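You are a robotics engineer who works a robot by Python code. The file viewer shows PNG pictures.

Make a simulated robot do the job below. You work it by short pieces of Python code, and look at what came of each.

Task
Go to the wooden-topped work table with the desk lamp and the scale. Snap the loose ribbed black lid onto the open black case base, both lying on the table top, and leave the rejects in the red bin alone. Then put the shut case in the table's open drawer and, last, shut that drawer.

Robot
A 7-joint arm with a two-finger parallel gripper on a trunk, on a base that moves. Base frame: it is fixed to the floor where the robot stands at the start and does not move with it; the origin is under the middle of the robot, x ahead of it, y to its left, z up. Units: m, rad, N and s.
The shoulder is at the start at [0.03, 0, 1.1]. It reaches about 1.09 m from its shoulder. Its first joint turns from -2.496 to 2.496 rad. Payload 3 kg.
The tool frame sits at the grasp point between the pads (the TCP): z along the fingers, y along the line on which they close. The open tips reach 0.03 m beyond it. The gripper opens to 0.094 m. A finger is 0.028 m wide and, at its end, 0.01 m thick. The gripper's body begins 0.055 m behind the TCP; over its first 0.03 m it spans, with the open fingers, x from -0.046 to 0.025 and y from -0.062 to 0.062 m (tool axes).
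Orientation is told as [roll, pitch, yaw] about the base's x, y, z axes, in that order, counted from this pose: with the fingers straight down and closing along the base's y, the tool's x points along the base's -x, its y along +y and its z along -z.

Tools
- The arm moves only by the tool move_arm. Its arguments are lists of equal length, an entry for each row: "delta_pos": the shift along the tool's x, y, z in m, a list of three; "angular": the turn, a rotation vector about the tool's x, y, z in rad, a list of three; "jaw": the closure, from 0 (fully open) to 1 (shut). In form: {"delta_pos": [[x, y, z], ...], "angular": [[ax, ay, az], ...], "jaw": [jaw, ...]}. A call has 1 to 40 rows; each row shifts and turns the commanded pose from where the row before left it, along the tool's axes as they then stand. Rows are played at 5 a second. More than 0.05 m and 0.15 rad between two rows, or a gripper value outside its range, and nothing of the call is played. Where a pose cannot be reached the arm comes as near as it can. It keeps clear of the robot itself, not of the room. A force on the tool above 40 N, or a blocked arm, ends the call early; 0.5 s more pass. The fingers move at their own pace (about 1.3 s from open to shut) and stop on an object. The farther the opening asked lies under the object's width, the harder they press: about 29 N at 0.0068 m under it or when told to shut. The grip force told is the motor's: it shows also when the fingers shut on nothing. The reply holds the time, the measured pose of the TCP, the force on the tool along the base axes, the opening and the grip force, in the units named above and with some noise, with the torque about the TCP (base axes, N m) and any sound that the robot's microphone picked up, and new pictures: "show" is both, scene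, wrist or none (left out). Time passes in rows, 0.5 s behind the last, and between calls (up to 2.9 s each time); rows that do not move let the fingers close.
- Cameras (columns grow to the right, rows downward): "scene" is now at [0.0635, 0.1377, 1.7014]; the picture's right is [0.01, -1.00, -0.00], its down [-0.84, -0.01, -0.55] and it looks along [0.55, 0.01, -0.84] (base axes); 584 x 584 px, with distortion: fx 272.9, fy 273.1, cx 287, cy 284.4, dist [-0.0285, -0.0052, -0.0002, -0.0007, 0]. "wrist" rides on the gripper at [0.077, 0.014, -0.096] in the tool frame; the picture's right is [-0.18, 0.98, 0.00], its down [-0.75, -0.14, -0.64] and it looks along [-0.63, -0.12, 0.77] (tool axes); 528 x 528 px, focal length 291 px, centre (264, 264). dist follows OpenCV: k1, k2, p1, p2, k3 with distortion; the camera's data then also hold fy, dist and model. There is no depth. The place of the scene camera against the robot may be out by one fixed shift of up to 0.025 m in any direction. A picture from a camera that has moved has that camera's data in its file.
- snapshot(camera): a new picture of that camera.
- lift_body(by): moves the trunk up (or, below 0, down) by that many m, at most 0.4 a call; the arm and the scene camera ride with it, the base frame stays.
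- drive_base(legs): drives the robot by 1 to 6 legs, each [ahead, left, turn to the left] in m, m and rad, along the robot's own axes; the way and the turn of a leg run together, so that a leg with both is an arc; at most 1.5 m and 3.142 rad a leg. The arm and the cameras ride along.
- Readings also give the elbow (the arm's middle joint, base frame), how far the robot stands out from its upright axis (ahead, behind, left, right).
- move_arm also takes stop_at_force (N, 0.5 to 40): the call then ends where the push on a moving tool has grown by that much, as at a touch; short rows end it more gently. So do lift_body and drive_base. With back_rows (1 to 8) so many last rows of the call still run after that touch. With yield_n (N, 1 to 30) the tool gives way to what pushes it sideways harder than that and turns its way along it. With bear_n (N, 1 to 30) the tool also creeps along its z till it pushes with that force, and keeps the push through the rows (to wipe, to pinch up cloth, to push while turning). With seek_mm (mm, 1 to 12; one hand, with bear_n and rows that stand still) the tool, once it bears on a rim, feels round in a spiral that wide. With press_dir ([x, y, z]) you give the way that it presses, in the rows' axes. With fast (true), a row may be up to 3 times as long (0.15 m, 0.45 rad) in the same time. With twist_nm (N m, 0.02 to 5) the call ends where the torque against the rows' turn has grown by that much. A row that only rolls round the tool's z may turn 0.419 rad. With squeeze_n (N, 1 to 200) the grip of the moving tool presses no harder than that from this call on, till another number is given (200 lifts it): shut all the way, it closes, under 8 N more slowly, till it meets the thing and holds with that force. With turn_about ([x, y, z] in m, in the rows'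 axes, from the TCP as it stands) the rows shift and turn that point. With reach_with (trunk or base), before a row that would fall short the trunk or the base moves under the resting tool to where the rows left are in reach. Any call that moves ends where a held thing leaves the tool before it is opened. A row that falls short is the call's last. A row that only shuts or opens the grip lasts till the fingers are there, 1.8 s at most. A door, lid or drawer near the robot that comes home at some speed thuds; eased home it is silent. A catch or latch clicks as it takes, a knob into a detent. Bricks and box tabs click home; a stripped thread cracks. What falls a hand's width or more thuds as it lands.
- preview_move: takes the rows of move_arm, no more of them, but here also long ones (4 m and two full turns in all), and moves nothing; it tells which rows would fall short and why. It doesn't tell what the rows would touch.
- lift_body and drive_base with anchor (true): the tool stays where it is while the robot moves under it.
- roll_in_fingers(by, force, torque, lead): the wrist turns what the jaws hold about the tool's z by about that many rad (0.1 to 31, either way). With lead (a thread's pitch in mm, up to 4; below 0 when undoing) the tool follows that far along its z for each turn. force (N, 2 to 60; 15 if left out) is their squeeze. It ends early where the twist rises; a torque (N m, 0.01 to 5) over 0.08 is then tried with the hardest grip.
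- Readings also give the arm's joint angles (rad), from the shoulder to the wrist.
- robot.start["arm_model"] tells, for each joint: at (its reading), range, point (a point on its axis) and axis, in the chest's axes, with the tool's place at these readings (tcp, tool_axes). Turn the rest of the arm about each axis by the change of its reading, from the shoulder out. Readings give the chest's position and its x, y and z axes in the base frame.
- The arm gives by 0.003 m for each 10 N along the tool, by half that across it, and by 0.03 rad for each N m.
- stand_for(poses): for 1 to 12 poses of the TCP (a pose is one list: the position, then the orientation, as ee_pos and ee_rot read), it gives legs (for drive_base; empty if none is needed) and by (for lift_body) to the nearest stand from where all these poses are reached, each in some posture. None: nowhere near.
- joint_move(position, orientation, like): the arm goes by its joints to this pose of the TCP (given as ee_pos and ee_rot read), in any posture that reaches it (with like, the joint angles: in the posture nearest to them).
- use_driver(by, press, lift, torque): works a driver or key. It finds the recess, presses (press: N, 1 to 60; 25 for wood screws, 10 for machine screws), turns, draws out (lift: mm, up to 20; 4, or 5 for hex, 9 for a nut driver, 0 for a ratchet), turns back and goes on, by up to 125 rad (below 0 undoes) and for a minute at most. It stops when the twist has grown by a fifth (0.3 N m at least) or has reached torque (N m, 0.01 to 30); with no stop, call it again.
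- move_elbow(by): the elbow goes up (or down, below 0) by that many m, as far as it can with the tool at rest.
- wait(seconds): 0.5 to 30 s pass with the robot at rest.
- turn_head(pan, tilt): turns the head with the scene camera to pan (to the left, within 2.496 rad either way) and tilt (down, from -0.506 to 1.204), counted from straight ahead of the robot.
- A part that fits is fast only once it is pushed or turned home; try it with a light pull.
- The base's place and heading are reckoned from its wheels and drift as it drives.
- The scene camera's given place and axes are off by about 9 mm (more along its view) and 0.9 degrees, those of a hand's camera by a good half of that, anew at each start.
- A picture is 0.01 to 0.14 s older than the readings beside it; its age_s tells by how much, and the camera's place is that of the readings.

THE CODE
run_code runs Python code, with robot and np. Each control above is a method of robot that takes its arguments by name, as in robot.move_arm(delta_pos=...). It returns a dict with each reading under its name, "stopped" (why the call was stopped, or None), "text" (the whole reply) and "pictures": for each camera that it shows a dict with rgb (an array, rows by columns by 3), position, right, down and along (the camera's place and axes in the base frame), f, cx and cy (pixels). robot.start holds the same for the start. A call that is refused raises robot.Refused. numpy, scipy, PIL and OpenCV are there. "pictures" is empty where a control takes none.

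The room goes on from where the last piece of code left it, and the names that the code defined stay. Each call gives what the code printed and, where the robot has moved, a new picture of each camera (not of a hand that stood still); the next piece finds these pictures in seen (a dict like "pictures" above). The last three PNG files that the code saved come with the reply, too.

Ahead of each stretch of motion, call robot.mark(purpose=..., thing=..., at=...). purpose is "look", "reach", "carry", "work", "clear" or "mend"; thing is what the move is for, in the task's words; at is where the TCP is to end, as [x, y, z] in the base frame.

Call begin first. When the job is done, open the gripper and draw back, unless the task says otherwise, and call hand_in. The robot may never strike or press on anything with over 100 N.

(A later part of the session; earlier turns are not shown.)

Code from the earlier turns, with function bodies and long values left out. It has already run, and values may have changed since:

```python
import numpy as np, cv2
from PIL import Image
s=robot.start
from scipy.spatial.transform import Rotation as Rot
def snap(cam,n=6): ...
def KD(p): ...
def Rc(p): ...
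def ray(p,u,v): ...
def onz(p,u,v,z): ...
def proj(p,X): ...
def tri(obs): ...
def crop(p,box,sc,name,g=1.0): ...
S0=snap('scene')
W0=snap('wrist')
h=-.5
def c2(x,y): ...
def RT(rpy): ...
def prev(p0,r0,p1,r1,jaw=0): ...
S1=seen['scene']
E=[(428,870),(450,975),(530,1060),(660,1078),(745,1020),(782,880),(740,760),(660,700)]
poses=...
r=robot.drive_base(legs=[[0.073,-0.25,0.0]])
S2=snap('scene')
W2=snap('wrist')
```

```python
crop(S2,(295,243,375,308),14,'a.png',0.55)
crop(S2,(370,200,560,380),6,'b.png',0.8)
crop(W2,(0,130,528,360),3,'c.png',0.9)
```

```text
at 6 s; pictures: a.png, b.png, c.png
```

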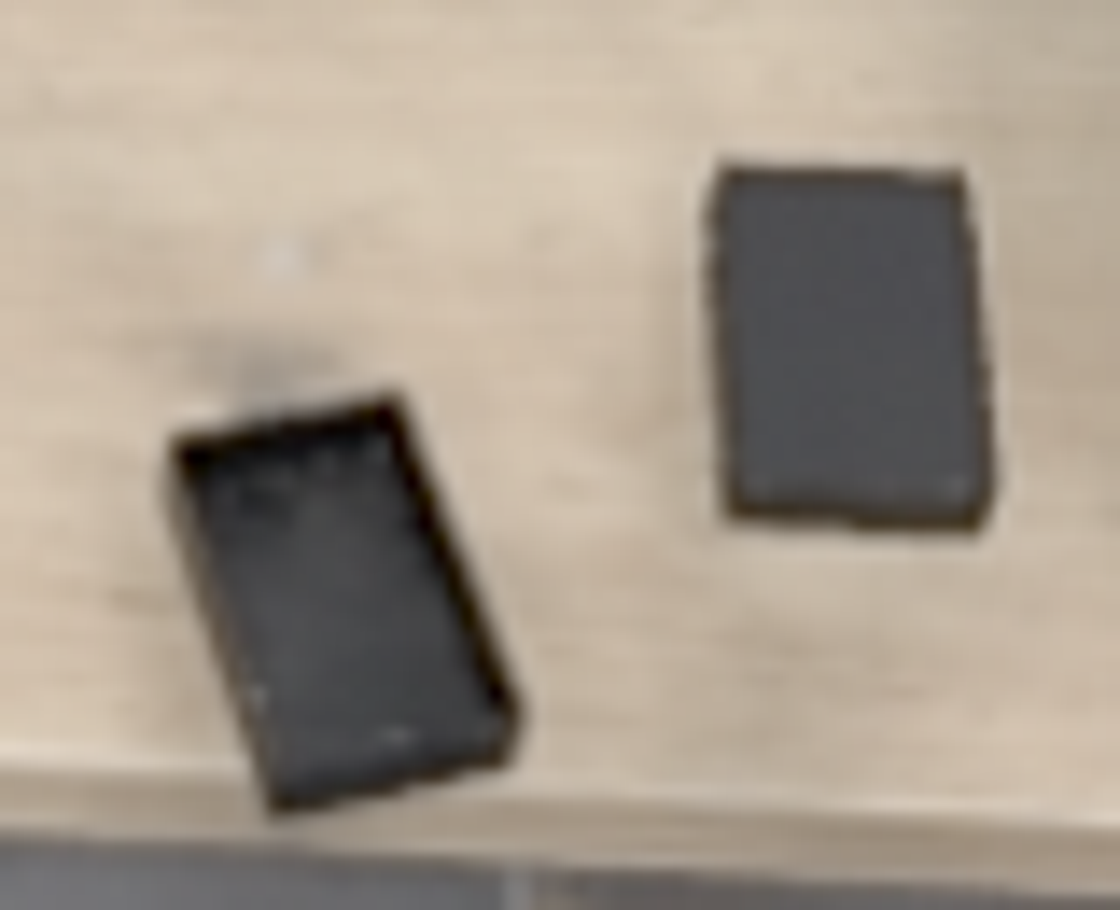

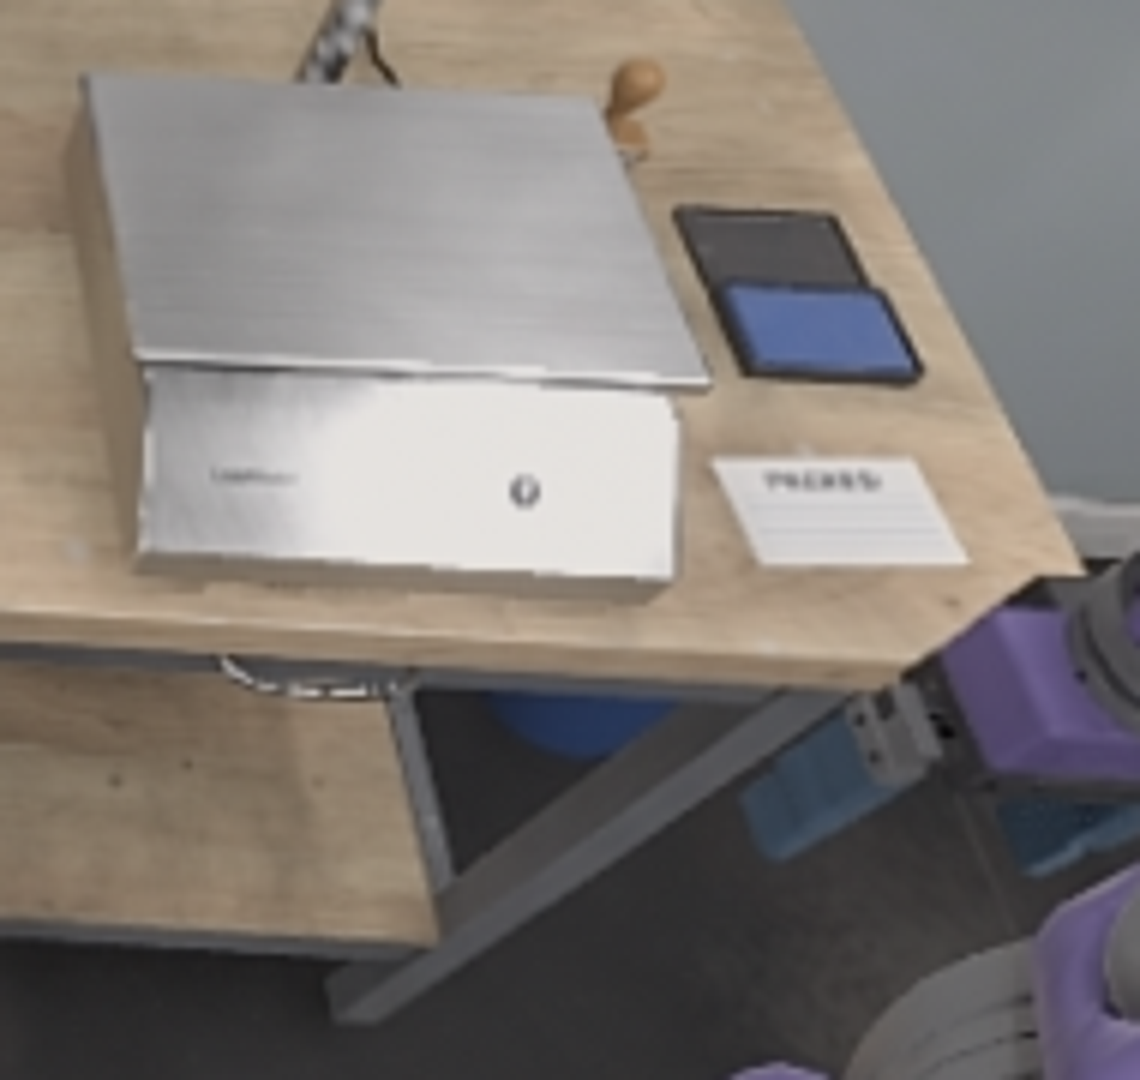

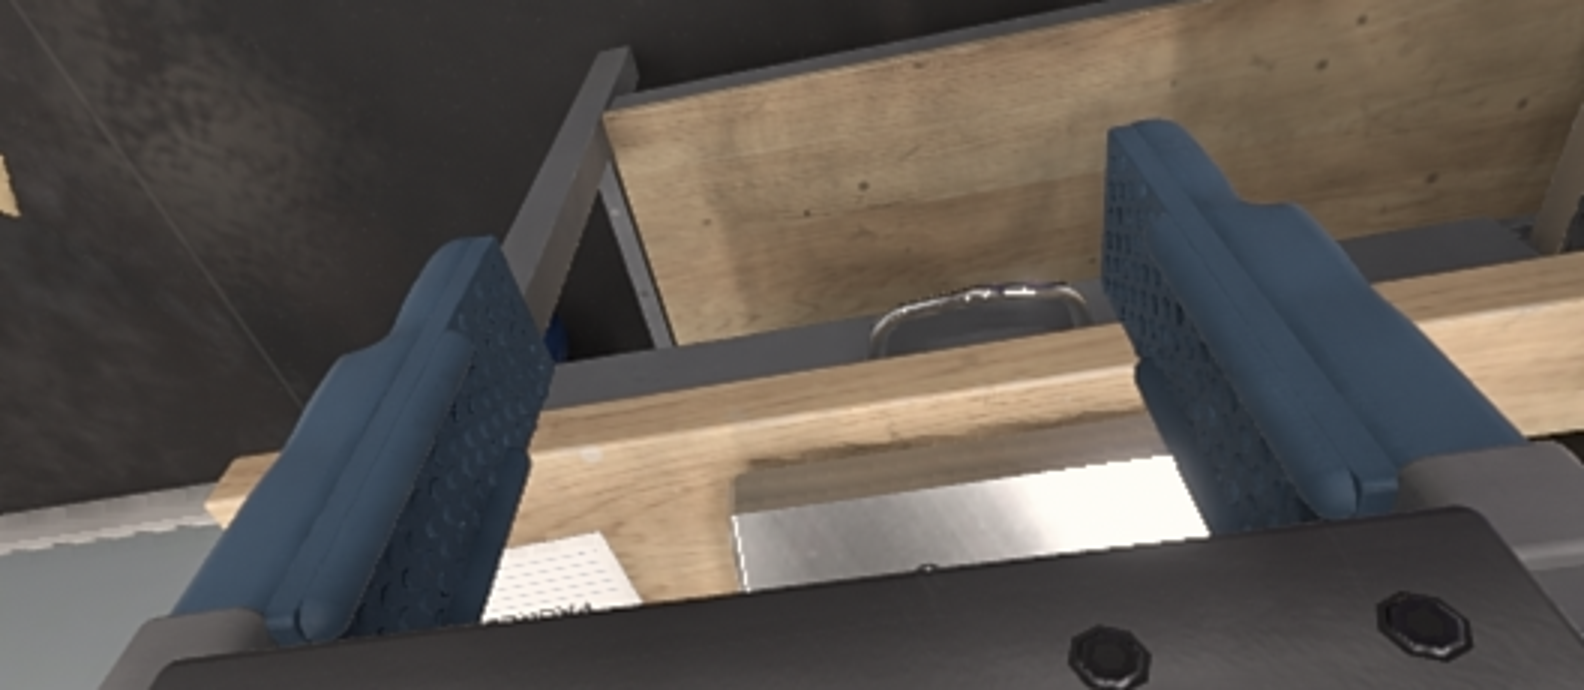

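```python
pts={'paper':((760,564),(599,531)),'scale':((674,579),(734,516)),'spot':((768,648),(591,455)),'btn':((525,491),(928,572)),'shelf':((437,945),(607,116))}
for k,(a,b) in pts.items():
    print(k,*tri([(S2,370+a[0]/6+h,200+a[1]/6+h),(W2,b[0]/3+h,130+b[1]/3+h)]))
print('scale top FL',tri([(S2,370+137/6+h,200+355/6+h),(S0,170+820/3+h,80+464/3+h)]))
print('knot',tri([(S2,310.5,229),(S0,351.5,214)]))
def c3(x,y): return 295+x/14-.5,243+y/14-.5
lid2=[(718,160),(965,170),(1000,492),(735,488)]
bas2=[(168,432),(402,385),(525,715),(268,775)]
for zt in(0.88,0.90):
  for n,P,hh in(('lid',lid2,.015),('base',bas2,.022)):
    X=np.array([onz(S2,*c3(*q),zt+hh) for q in P]);d=X[0]+X[1]-X[2]-X[3];print(n,zt,X.mean(0).round(3),[round(np.linalg.norm(X[i]-X[(i+1)%4]),4) for i in range(4)],np.arctan2(d[1],d[0]))
print(proj(S2,[[.4191-.014,-.6353+.052,1.0757],[.4191+.014,-.6353+.052,1.0757]]),370+775/6,200+860/6,370+742/6,200+795/6)
```

```text
paper [ 0.6984242  -0.80742336  0.87118621] [np.float64(0.011823007656601466), np.float64(0.01182300765660132)]
scale [ 0.64753493 -0.71165239  0.92319807] [np.float64(0.011437870252897804), np.float64(0.01143787025289774)]
spot [ 0.63140747 -0.78480032  0.88312344] [np.float64(0.011813462697923386), np.float64(0.011813462697923233)]
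btn [ 0.68239802 -0.62510927  0.94492117] [np.float64(0.013031926758554278), np.float64(0.01303192675855412)]
shelf [ 0.65566831 -0.87267256  0.32212888] [np.float64(0.006942490143356301), np.float64(0.006942490143356267)]
scale top FL (array([ 0.735841  , -0.40664405,  0.99605691]), [np.float64(0.0031544581465880943), np.float64(0.0031544581465881424)])
knot (array([ 0.96604686, -0.1329006 ,  0.87534186]), [np.float64(0.0025101560126409815), np.float64(0.002510156012641156)])
lid 0.88 [ 0.771 -0.308  0.895] [np.float64(0.0673), np.float64(0.107), np.float64(0.0683), np.float64(0.1092)] 0.017929023980128134
base 0.88 [ 0.675 -0.173  0.902] [np.float64(0.0631), np.float64(0.1028), np.float64(0.0662), np.float64(0.1042)] 0.3023598572876258
lid 0.9 [ 0.755 -0.303  0.915] [np.float64(0.0656), np.float64(0.1043), np.float64(0.0666), np.float64(0.1065)] 0.017929023980127676
base 0.9 [ 0.661 -0.172  0.922] [np.float64(0.0616), np.float64(0.1002), np.float64(0.0645), np.float64(0.1016)] 0.30235985728762593
[[491.57674118 349.19474732]
 [488.17577836 338.34101254]] 499.16666666666663 343.33333333333337 493.6666666666667 332.5
at 6 s; pictures: none, as the robot has not moved
```

```python
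from scipy.interpolate import CubicSpline, PchipInterpolator
from scipy.spatial.transform import Slerp
last=r
Rs=RT(s['ee_rot']);wp=s['pictures']['wrist']
camT=Rs.T@(wp['position']-np.array(s['ee_pos']));camR=Rs.T@Rc(wp);print(camT,camR.T)
def fake(P):
    R=RT(P[3:]);C=R@camR
    return dict(position=np.array(P[:3])+R@camT,right=C[:,0],down=C[:,1],along=C[:,2],f=291.3,cx=264,cy=264)
def rect(c,yaw,L,W,z):
    a=np.array([np.cos(yaw),np.sin(yaw)]);b=np.array([-a[1],a[0]])
    return np.array([[*(np.array(c[:2])+i*a*L/2+j*b*W/2),z] for i,j in((1,1),(1,-1),(-1,-1),(-1,1))])
ims=[]
for P in([.62,-.27,1.07,0,0,.15],[.65,-.25,1.05,0,0,.1],[.67,-.21,1.02,0,0,.15],[.70,-.25,1.02,0,0,0.0],[.765,-.30,.98,0,0,0],[.68,-.27,1.04,0,0,0.05]):
    im=W2['rgb'].copy();f=fake(P)
    for X in(rect([.668,-.165],.3,.103,.065,.902),rect([.765,-.30],.02,.107,.067,.895)):
        cv2.polylines(im,[proj(f,X).astype(np.int32)],True,(0,255,0),2)
    ims.append(im)
Image.fromarray(np.vstack([np.hstack(ims[:3]),np.hstack(ims[3:])])).save('a.png')
def rows_for(wps,jaw,v=0.2,w=0.5,start=None,nmin=3):
    st=start if start is not None else list(last['ee_pos'])+list(last['ee_rot'])
    W=[list(st)]+[list(x) for x in wps];P=np.array([x[:3] for x in W]);Rr=Rot.from_matrix([RT(x[3:]) for x in W])
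    dl=np.linalg.norm(np.diff(P,axis=0),axis=1);da=np.array([(Rr[i].inv()*Rr[i+1]).magnitude() for i in range(len(W)-1)])
    t=np.r_[0,np.cumsum(np.maximum(np.maximum(dl/v,da/w),1e-4))]
    n=min(40,max(nmin,int(np.ceil(t[-1]*5*1.3))))
    u=np.linspace(0,1,n+1);u=0.45*u+0.55*(3*u**2-2*u**3);tt=np.clip(u*t[-1],0,t[-1])
    Q=(PchipInterpolator(t,P)(tt));RR=Slerp(t,Rr)(tt).as_matrix()
    dp=[(RR[i].T@(Q[i+1]-Q[i])).tolist() for i in range(n)];an=[Rot.from_matrix(RR[i].T@RR[i+1]).as_rotvec().tolist() for i in range(n)]
    return dict(delta_pos=dp,angular=an,jaw=[float(jaw)]*n)
def brief(r): print({k:r.get(k) for k in('stopped','time_s','ee_pos','ee_rot','ft_force','torque','opening','grip_force','joint angles')},[l for l in r['text'].split('\n') if l.split(':')[0] not in r or 'sound' in l])
def go(wps,jaw,v=0.2,w=0.5,**kw):
    global last
    rows=rows_for(wps,jaw,v,w);pv=robot.preview_move(**rows)['text']
    if 'every row' not in pv: print('NOT MOVED',pv);return None
    last=robot.move_arm(**rows,**kw);brief(last);return last
```

```text
[ 0.07698121  0.01297373 -0.09693331] [[-1.85682336e-01  9.82614689e-01  6.11249663e-04]
 [-7.52974515e-01 -1.41911851e-01 -6.42549466e-01]
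 [-6.31315324e-01 -1.19696120e-01  7.66219590e-01]]
at 6 s; pictures: a.png
```

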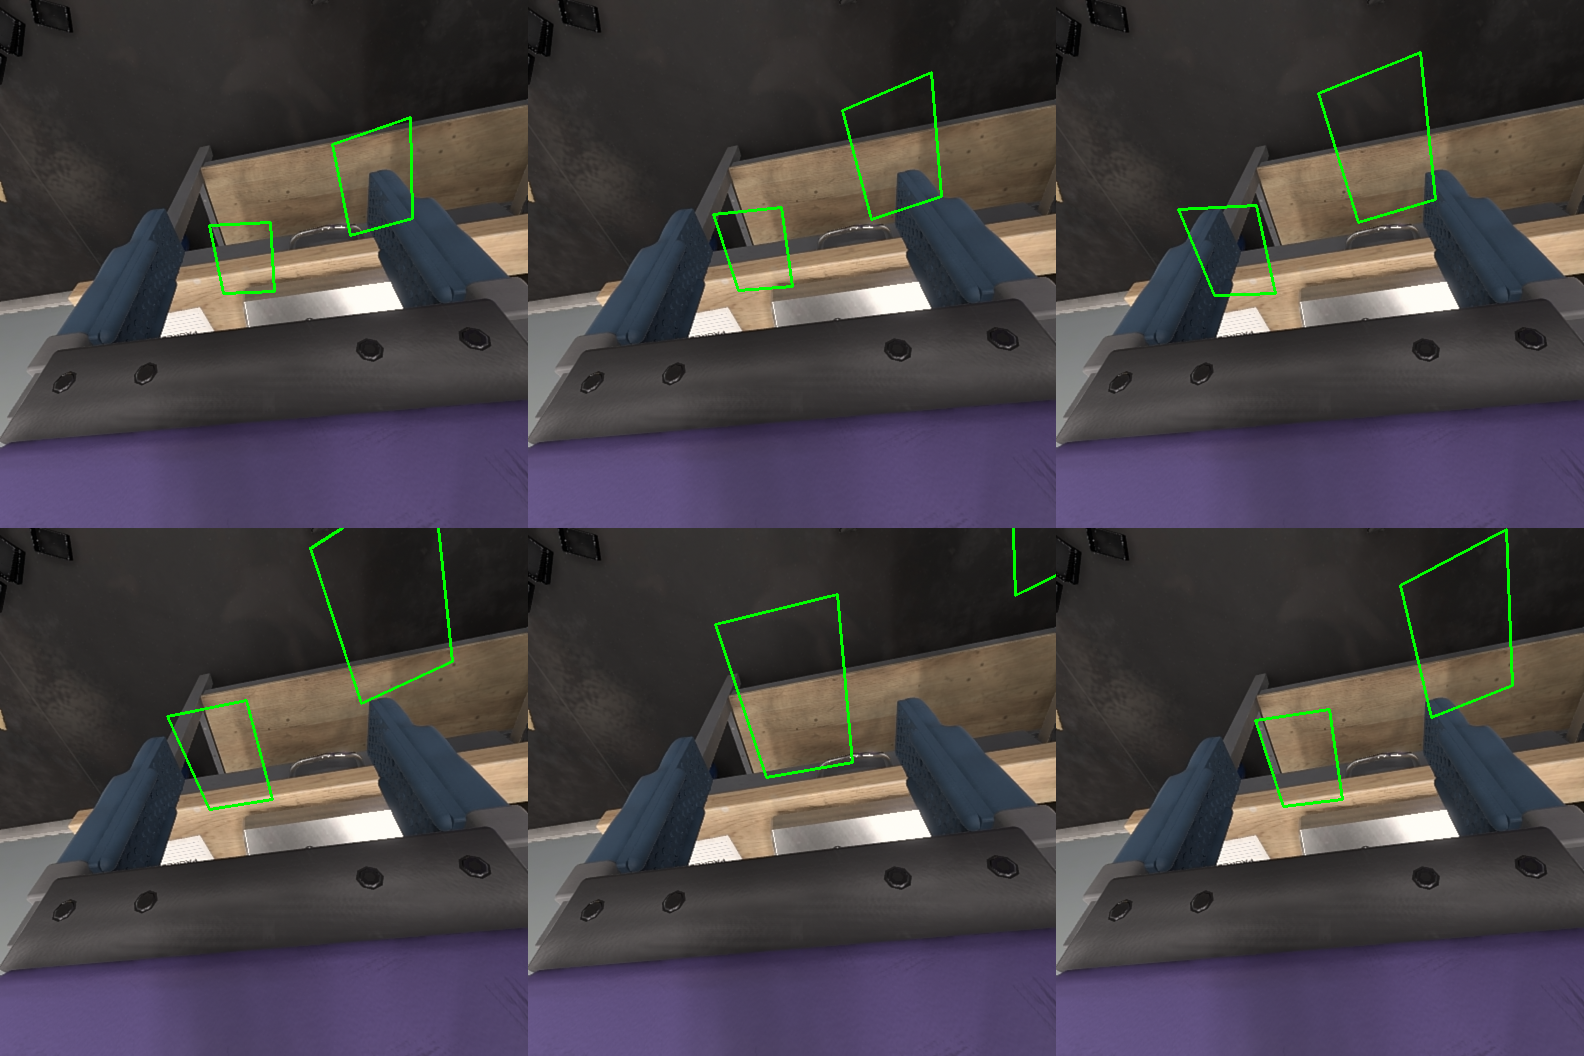

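```python
robot.mark(purpose='reach',thing='ribbed black lid',at=[0.765,-0.30,0.912])
r=go([[.55,-.38,1.085,0,0,.05],[.675,-.235,1.025,0,0,.1]],0,v=0.2)
def snapw(n=8):
    q=snap('wrist',n);return q
W3=snapw();S3=snap('scene')
print({k:v for k,v in W3.items() if 'rgb' not in k})
crop(W3,(100,0,500,340),4,'a.png',0.6)
```

```text
{'stopped': None, 'time_s': 10.4, 'ee_pos': [0.6758, -0.2348, 1.029], 'ee_rot': [0.001, 0.0, 0.098], 'ft_force': [0.7, -1.6, -0.7], 'torque': [0.02, -0.01, -0.01], 'opening': 0.0937, 'grip_force': 0.1, 'joint angles': [0.093, 0.297, -0.134, 0.34, 0.22, 0.295, -0.127]} []
{'position': array([ 0.598 , -0.2284,  1.1249]), 'right': array([0.0861, 0.9963, 0.0014]), 'down': array([ 0.7642, -0.0668,  0.6415]), 'along': array([ 0.6392, -0.0541, -0.7672]), 'f': 291.3, 'cx': 264.0, 'cy': 264.0, 'age_s': 0.018}
at 10 s; pictures: scene, wrist, a.png
```

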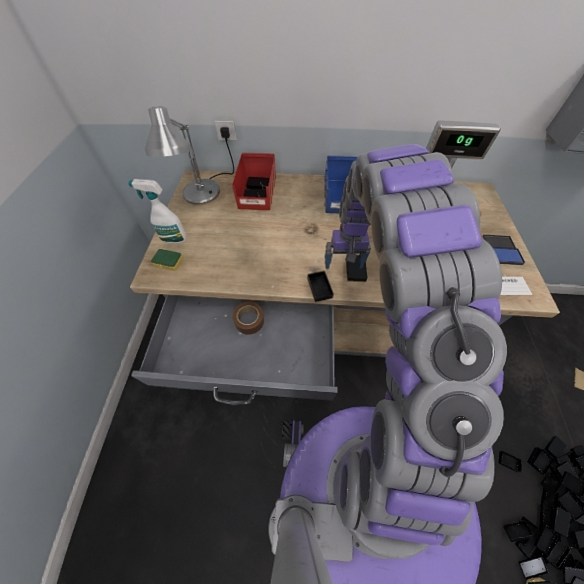

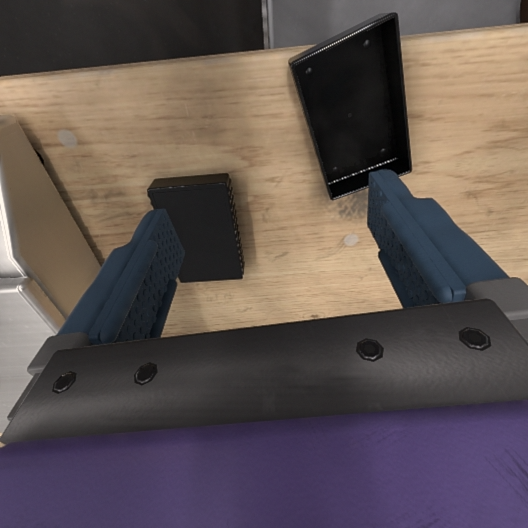

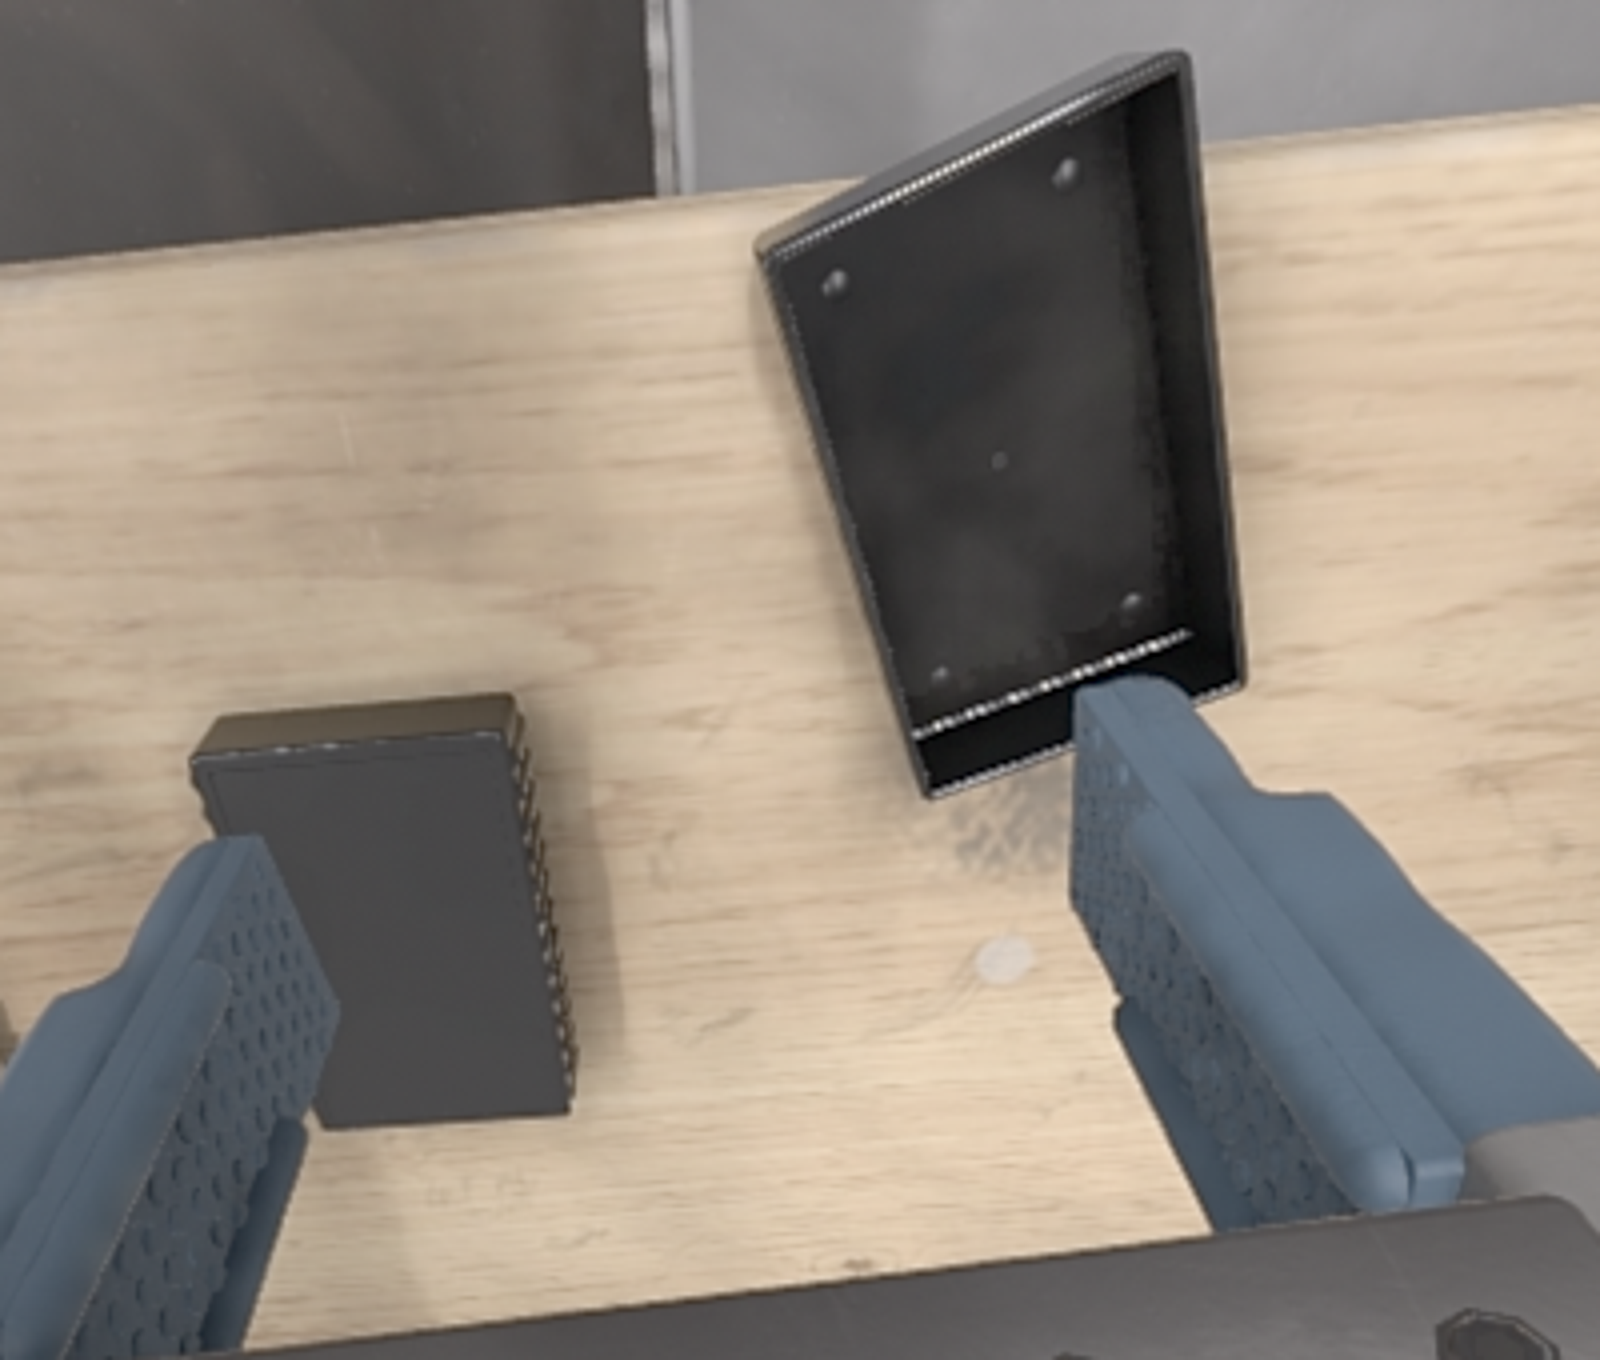

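```python
print(tri([(W3,67.5,137.5),(W0,289.5,316.5)]))
print(tri([(W3,350.5,239.5),(S2,*c3(283,258))]))
def c4(x,y): return 100+x/4-.5,y/4-.5
b3=[(1250,686),(928,803),(760,258),(1192,52)]
l3=[(571,1113),(322,1131),(189,762),(505,734)]
for zt in(0.88,0.89,0.90):
  for n,P,hh in(('lid',l3,.016),('base',b3,.024)):
    X=np.array([onz(W3,*c4(*q),zt+hh) for q in P]);d=X[0]+X[1]-X[2]-X[3];print(n,zt,X.mean(0).round(4),[round(np.linalg.norm(X[i]-X[(i+1)%4]),4) for i in range(4)],np.arctan2(d[1],d[0]))
crop(W3,(275,0,425,210),7,'a.png',0.5)
crop(W3,(135,160,265,295),10,'b.png',0.5)
```

```text
(array([ 0.65556821, -0.38952705,  0.88259784]), [np.float64(0.00023582635664219238), np.float64(0.00023582635664210586)])
(array([ 0.77432719, -0.15670583,  0.89260144]), [np.float64(0.005191332192437948), np.float64(0.005191332192437908)])
lid 0.88 [ 0.7524 -0.3028  0.896 ] [np.float64(0.0679), np.float64(0.1075), np.float64(0.0675), np.float64(0.1072)] -0.007516435649588734
base 0.88 [ 0.6593 -0.167   0.904 ] [np.float64(0.0642), np.float64(0.1026), np.float64(0.0654), np.float64(0.1014)] 0.31304108439267164
lid 0.89 [ 0.7457 -0.2996  0.906 ] [np.float64(0.0649), np.float64(0.1028), np.float64(0.0645), np.float64(0.1025)] -0.007516435649588381
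base 0.89 [ 0.6565 -0.1698  0.914 ] [np.float64(0.0613), np.float64(0.098), np.float64(0.0624), np.float64(0.0968)] 0.31304108439267125
lid 0.9 [ 0.7389 -0.2963  0.916 ] [np.float64(0.0619), np.float64(0.0981), np.float64(0.0616), np.float64(0.0978)] -0.007516435649589131
base 0.9 [ 0.6537 -0.1725  0.924 ] [np.float64(0.0584), np.float64(0.0933), np.float64(0.0595), np.float64(0.0922)] 0.31304108439267125
at 10 s; pictures: a.png, b.png
```

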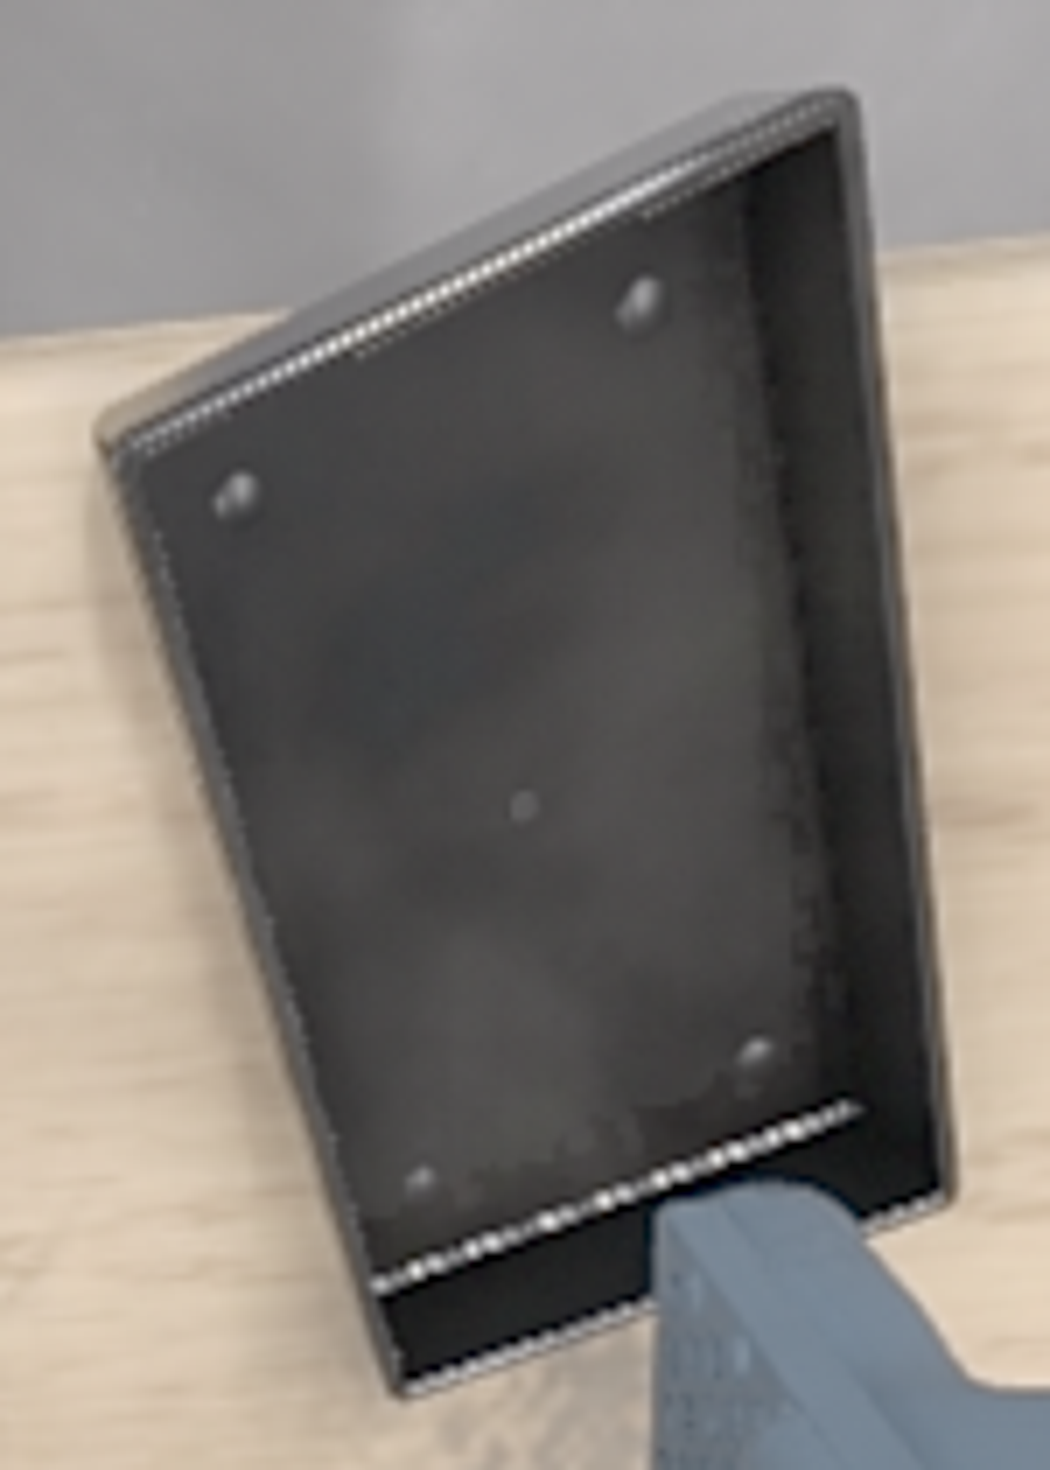

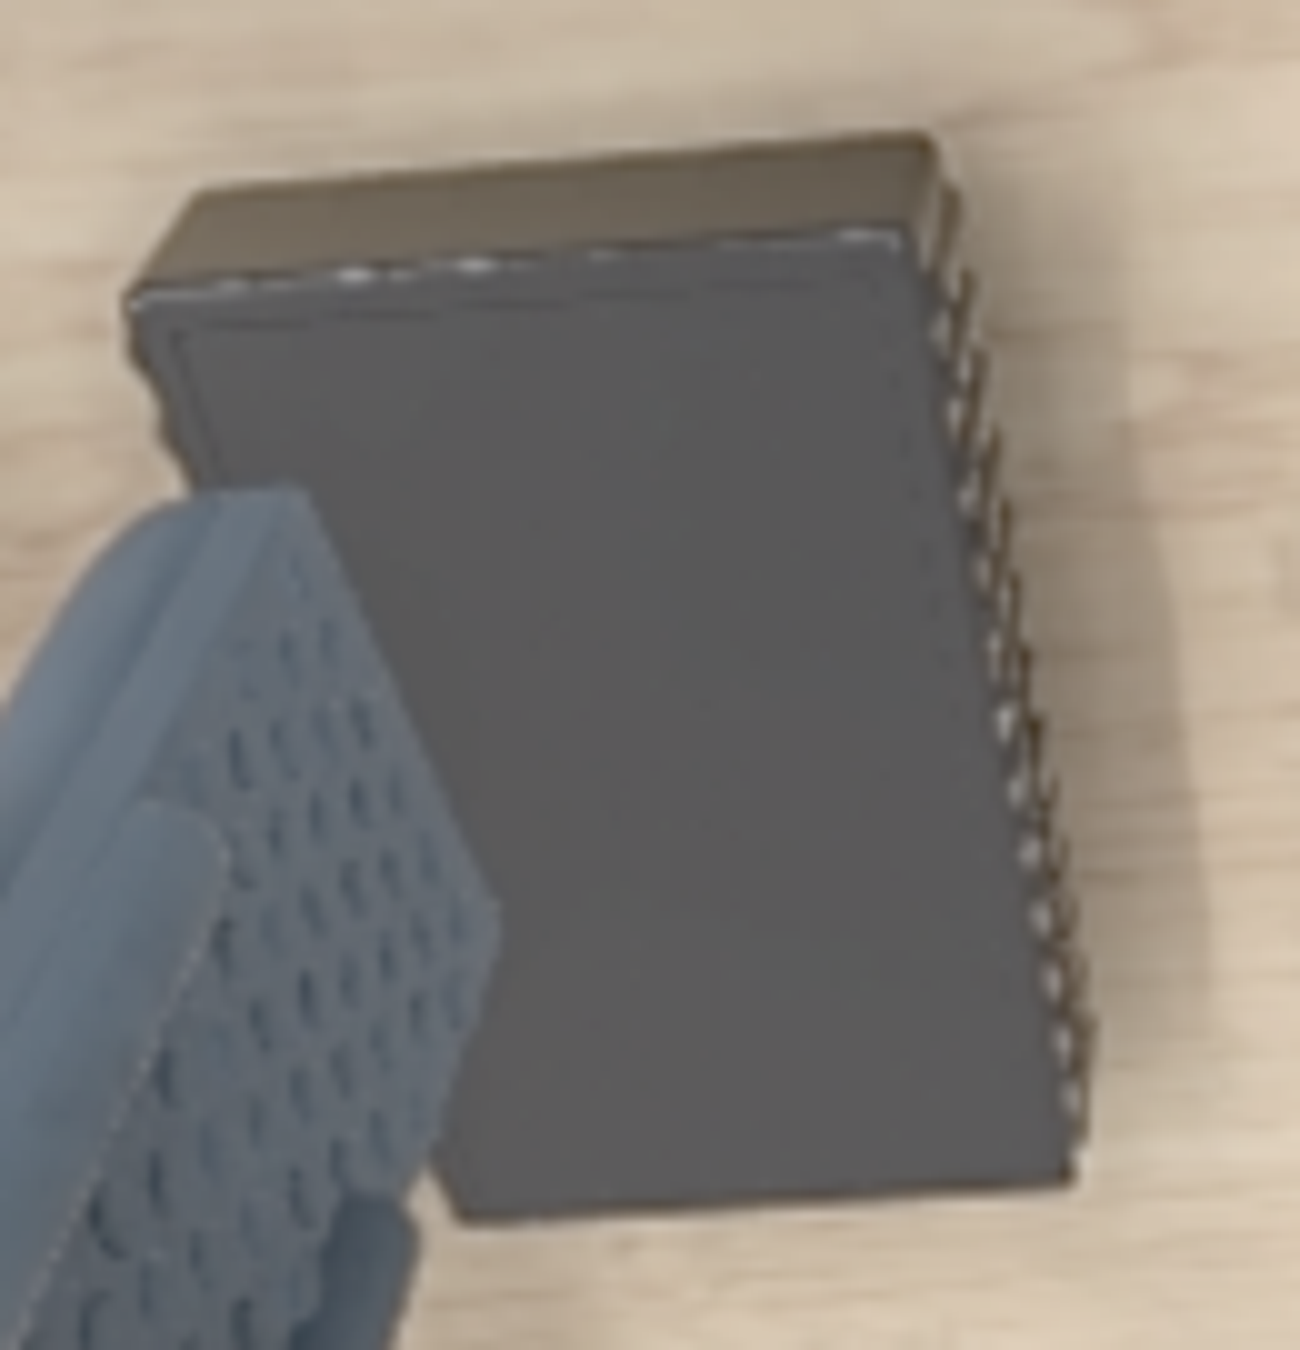

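```python
print(onz(W3,20,290,.996),onz(W3,100,262,.883))
r=go([[.748,-.302,.962,0,0,-.007]],0,v=0.12)
W4=snapw();S4=snap('scene')
print({k:v for k,v in W4.items() if 'rgb' not in k})
crop(W4,(150,20,390,290),5,'a.png',0.55)
```

```text
[ 0.71315538 -0.39055694  0.996     ] [ 0.78136203 -0.42086699  0.883     ]
{'stopped': None, 'time_s': 12.8, 'ee_pos': [0.7468, -0.302, 0.96], 'ee_rot': [0.001, 0.003, -0.008], 'ft_force': [0.2, -1.1, 0.4], 'torque': [0.0, -0.01, 0.01], 'opening': 0.0937, 'grip_force': 0.0, 'joint angles': [0.216, 0.407, -0.12, 0.225, 0.099, 0.339, -0.042]} []
{'position': array([ 0.6706, -0.2878,  1.0551]), 'right': array([1.920e-01, 9.814e-01, 6.000e-04]), 'down': array([ 0.7527, -0.1476,  0.6416]), 'along': array([ 0.6298, -0.1228, -0.7671]), 'f': 291.3, 'cx': 264.0, 'cy': 264.0, 'age_s': 0.03}
at 13 s; pictures: scene, wrist, a.png
```

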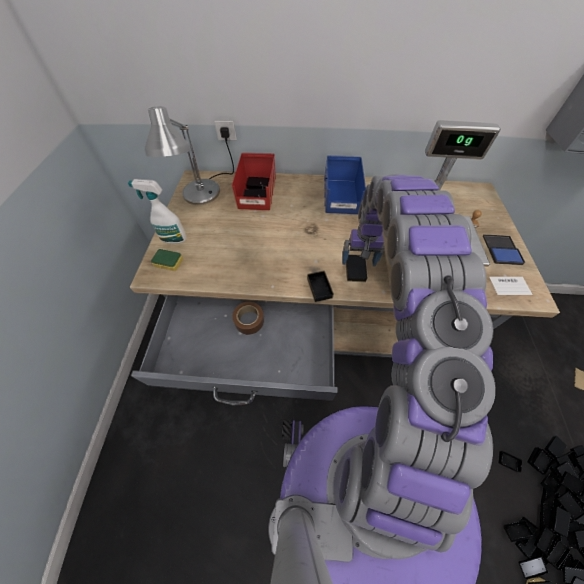

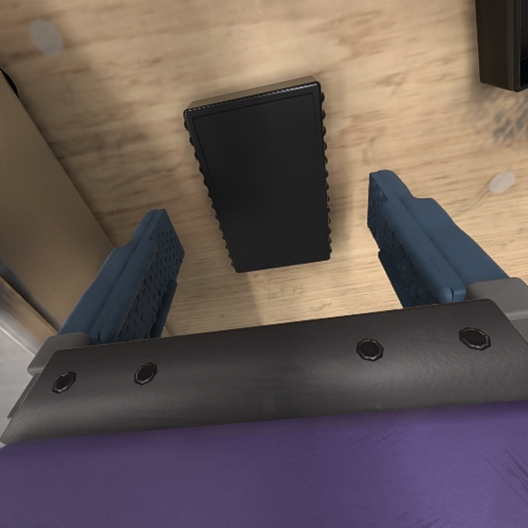

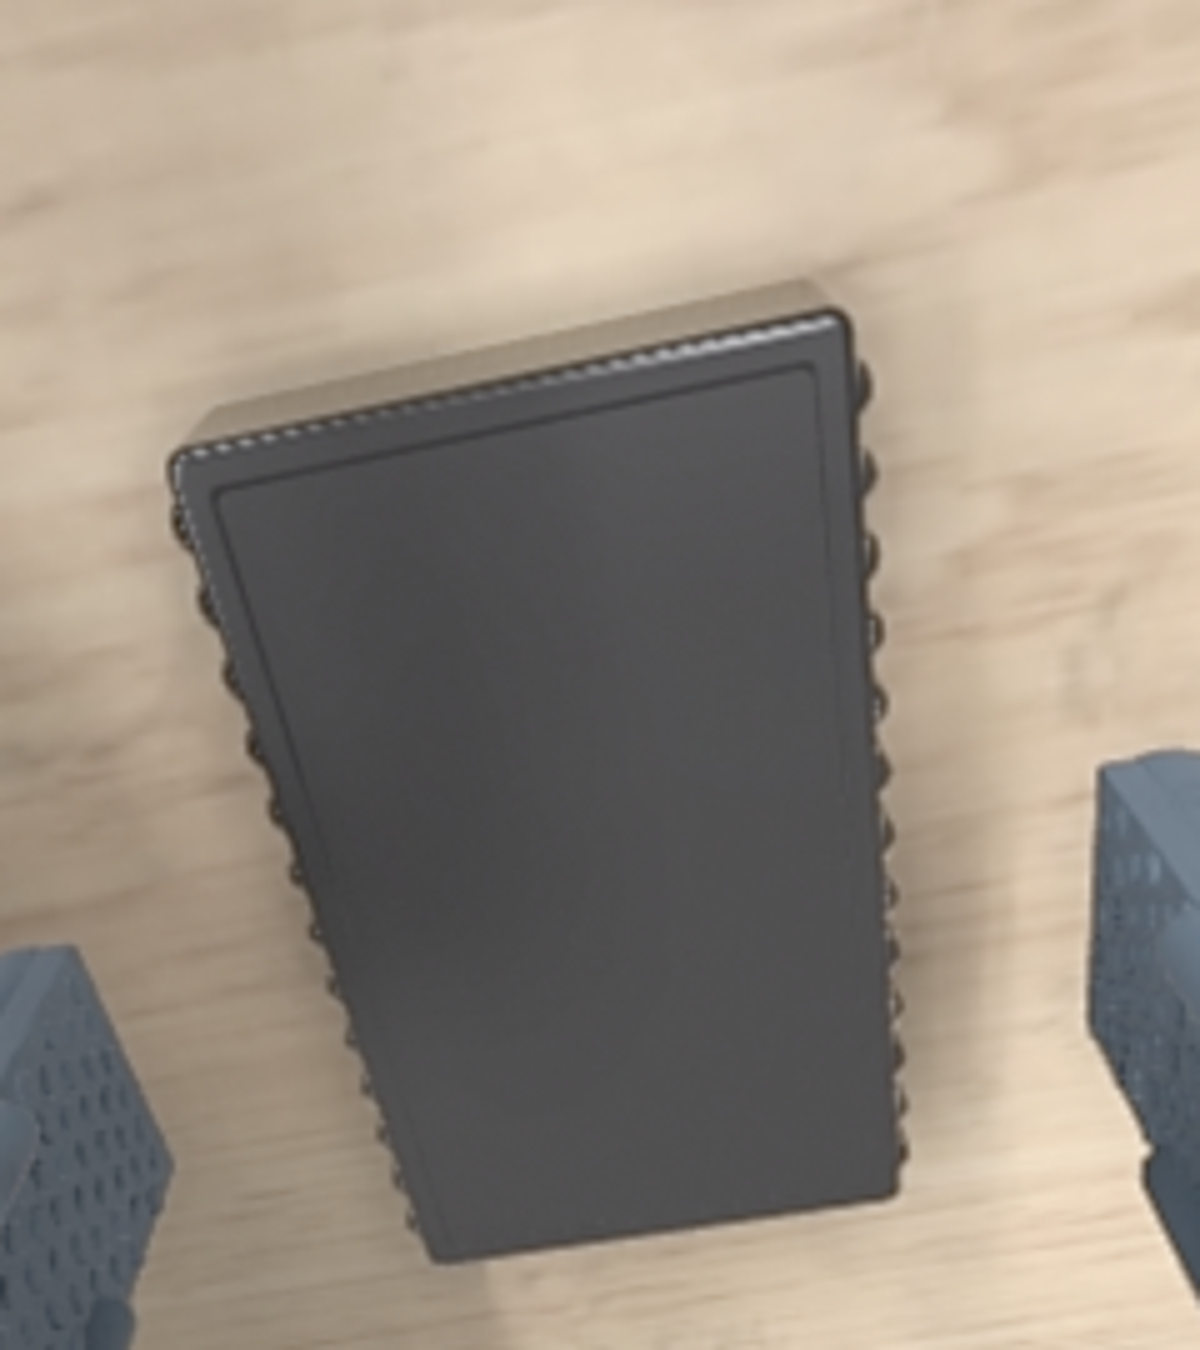

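```python
def c5(x,y): return 150+x/5-.5,20+y/5-.5
def cb(x,y): return 135+x/10-.5,160+y/10-.5
def ca(x,y): return 275+x/7-.5,y/7-.5
l4=[c5(*q) for q in[(900,1196),(430,1266),(163,450),(851,303)]]
l3=[cb(*q) for q in[(1078,1188),(458,1226),(114,294),(912,226)]]
X=[]
for a,b in zip(l3,l4):
    x,e=tri([(W3,*a),(W4,*b)]);X.append(x);print(x.round(4),round(e[0],4))
X=np.array(X);print(X.mean(0),[round(np.linalg.norm(X[i]-X[(i+1)%4]),4) for i in range(4)])
print('bottom',tri([(W3,*cb(932,128)),(W4,*c5(808,277))]),tri([(W3,*cb(196,192)),(W4,*c5(213,405))]))
print('spots',tri([(W3,67.5,137.5),(W4,47,37.5)]),tri([(W3,350.5,239.5),(W4,502,181.5)]))
print('base corner',tri([(W3,*ca(395,1404)),(W4,519,92)]))
R4=RT(last['ee_rot']);p4=np.array(last['ee_pos'])
tips=np.array([[x,y,.03] for y in(.04685,-.04685) for x in(.014,-.014)])
print(proj(W4,p4+tips@R4.T),[c5(*q) for q in[(1099,766),(1088,1025),(75,946),(175,1165)]])
crop(W4,(448,0,528,120),9,'a.png',0.5)
crop(W4,(350,160,430,280),9,'b.png',0.6)
crop(W4,(125,195,205,315),9,'c.png',0.6)
```

```text
[ 0.7997 -0.2681  0.903 ] 0.0003
[ 0.7983 -0.3327  0.9046] 0.0001
[ 0.6942 -0.3317  0.9051] 0.0006
[ 0.6954 -0.2673  0.902 ] 0.0003
[ 0.74689524 -0.29996439  0.90366719] [np.float64(0.0647), np.float64(0.1041), np.float64(0.0644), np.float64(0.1044)]
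bottom (array([ 0.69618405, -0.26823157,  0.87947855]), [np.float64(3.7221159312847814e-05), np.float64(3.722115931291562e-05)]) (array([ 0.69437991, -0.33084355,  0.88516717]), [np.float64(0.0005996177475969414), np.float64(0.0005996177475970219)])
spots (array([ 0.65669901, -0.39155454,  0.87869324]), [np.float64(0.0007074437123475943), np.float64(0.0007074437123476964)]) (array([ 0.77656454, -0.15481496,  0.88039068]), [np.float64(0.0002734062232773789), np.float64(0.00027340622327730123)])
base corner (array([ 0.71524275, -0.18315945,  0.90911976]), [np.float64(0.00042685263498485807), np.float64(0.000426852634984672)])
[[361.90500825 179.61293846]
 [360.33725459 230.83101863]
 [165.77034849 213.22411848]
 [186.03295045 257.16597242]] [(369.3, 172.7), (367.1, 224.5), (164.5, 208.7), (184.5, 252.5)]
at 13 s; pictures: a.png, b.png, c.png
```

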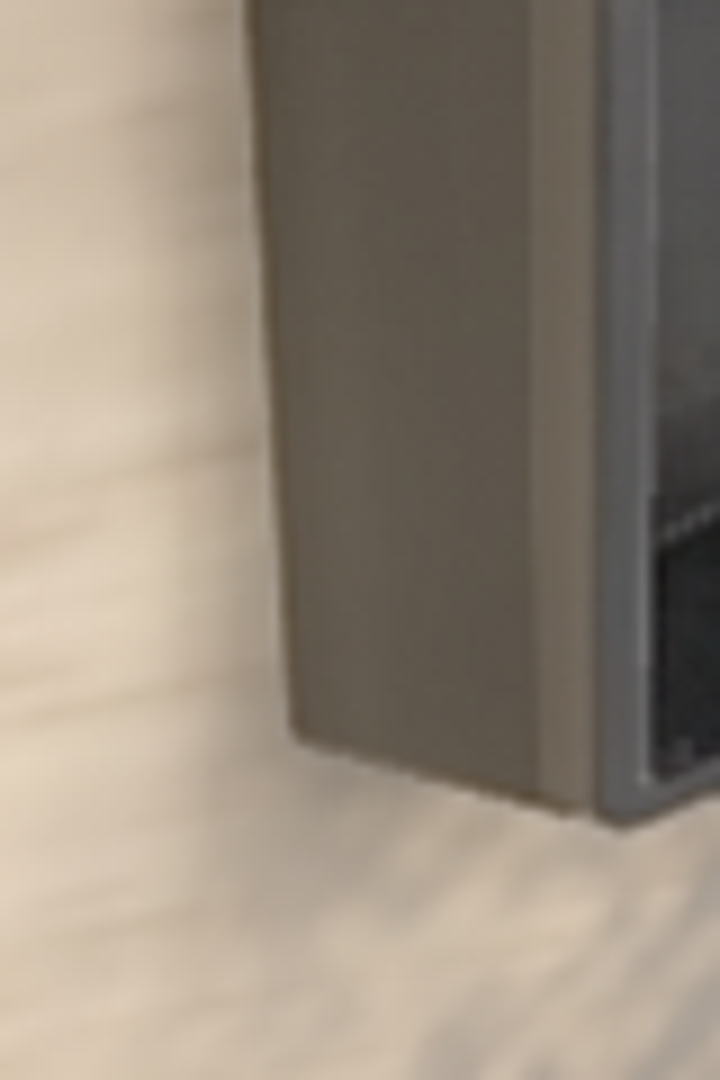

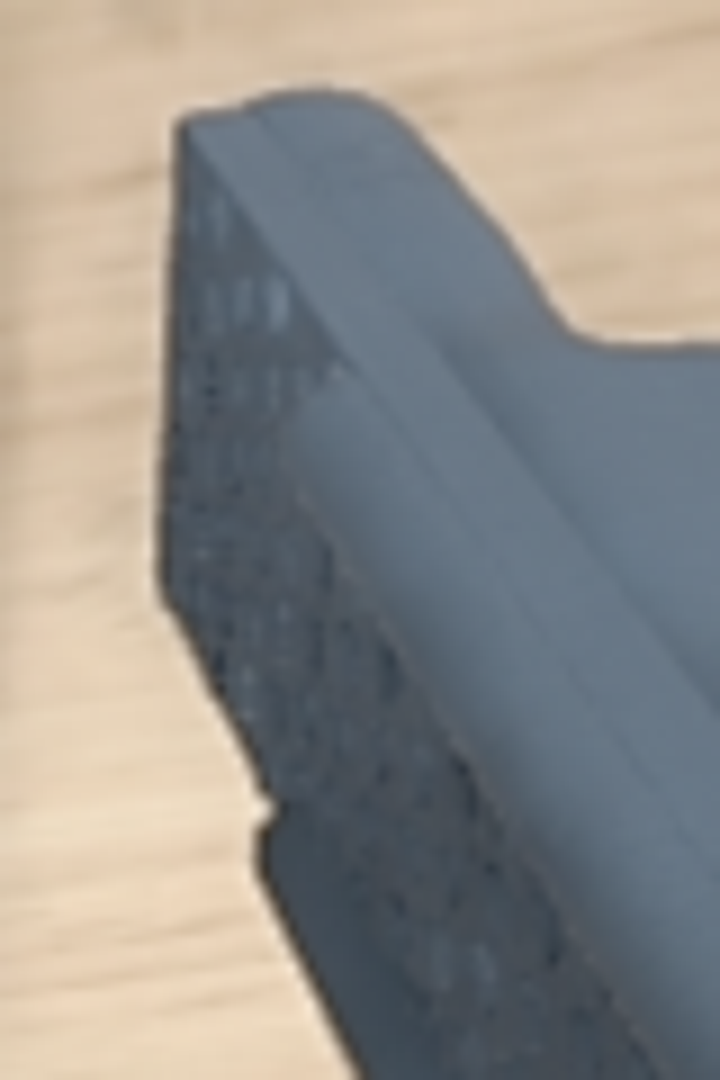

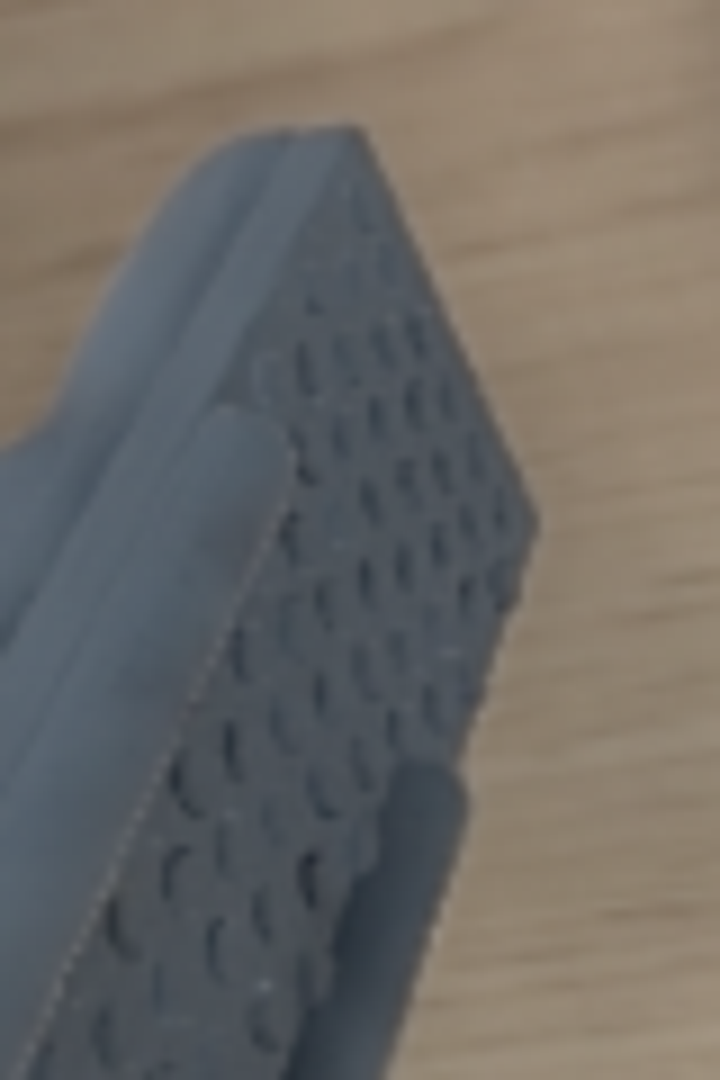

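```python
print(R4.T@(W4['position']-p4))
rr=robot.snapshot(camera='wrist');print(rr['text'])
T=dict(position=np.array([.077,.014,-.096]),right=camR[:,0],down=camR[:,1],along=camR[:,2],f=291.3,cx=264,cy=264)
def ony(p,u,v,y):
    o,d=ray(p,u,v); return o+d*(y-o[1])/d[1]
def fr(x,y): return 350+x/9-.5,160+y/9-.5
def fl(x,y): return 125+x/9-.5,195+y/9-.5
pairs={'tip near':(fr(178,118),fl(357,126)),'tip far':(fr(158,592),fl(540,522)),'rail near end':(fr(335,372),fl(228,402)),'rail far end':(fr(278,808),fl(425,757)),'rail near crest':(fr(285,440),fl(295,460))}
for k,(a,b) in pairs.items():
    for hw in(.04685,.049):
        A=ony(T,*a,hw+.0012);B=ony(T,*b,-hw+.0012);print(k,hw,A.round(4),B.round(4))
```

```text
[ 0.07659612  0.01368482 -0.094857  ]
taken
tip near 0.04685 [0.0208 0.048  0.0217] [ 0.0181 -0.0457  0.0274]
tip near 0.049 [0.0172 0.0502 0.0292] [ 0.0159 -0.0478  0.0319]
tip far 0.04685 [-0.0054  0.048   0.0215] [-0.009  -0.0457  0.0275]
tip far 0.049 [-0.0106  0.0502  0.0289] [-0.0121 -0.0478  0.0319]
rail near end 0.04685 [ 0.0198  0.048  -0.0011] [ 0.0172 -0.0457  0.0034]
rail near end 0.049 [0.0162 0.0502 0.0049] [ 0.015  -0.0478  0.0069]
rail far end 0.04685 [-0.0041  0.048   0.0011] [-0.0061 -0.0457  0.0039]
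rail far end 0.049 [-0.0093  0.0502  0.0073] [-0.0091 -0.0478  0.0075]
rail near crest 0.04685 [0.0137 0.048  0.004 ] [ 0.0116 -0.0457  0.0062]
rail near crest 0.049 [0.0097 0.0502 0.0104] [ 0.0093 -0.0478  0.0099]
at 13 s; pictures: none, as the robot has not moved
```

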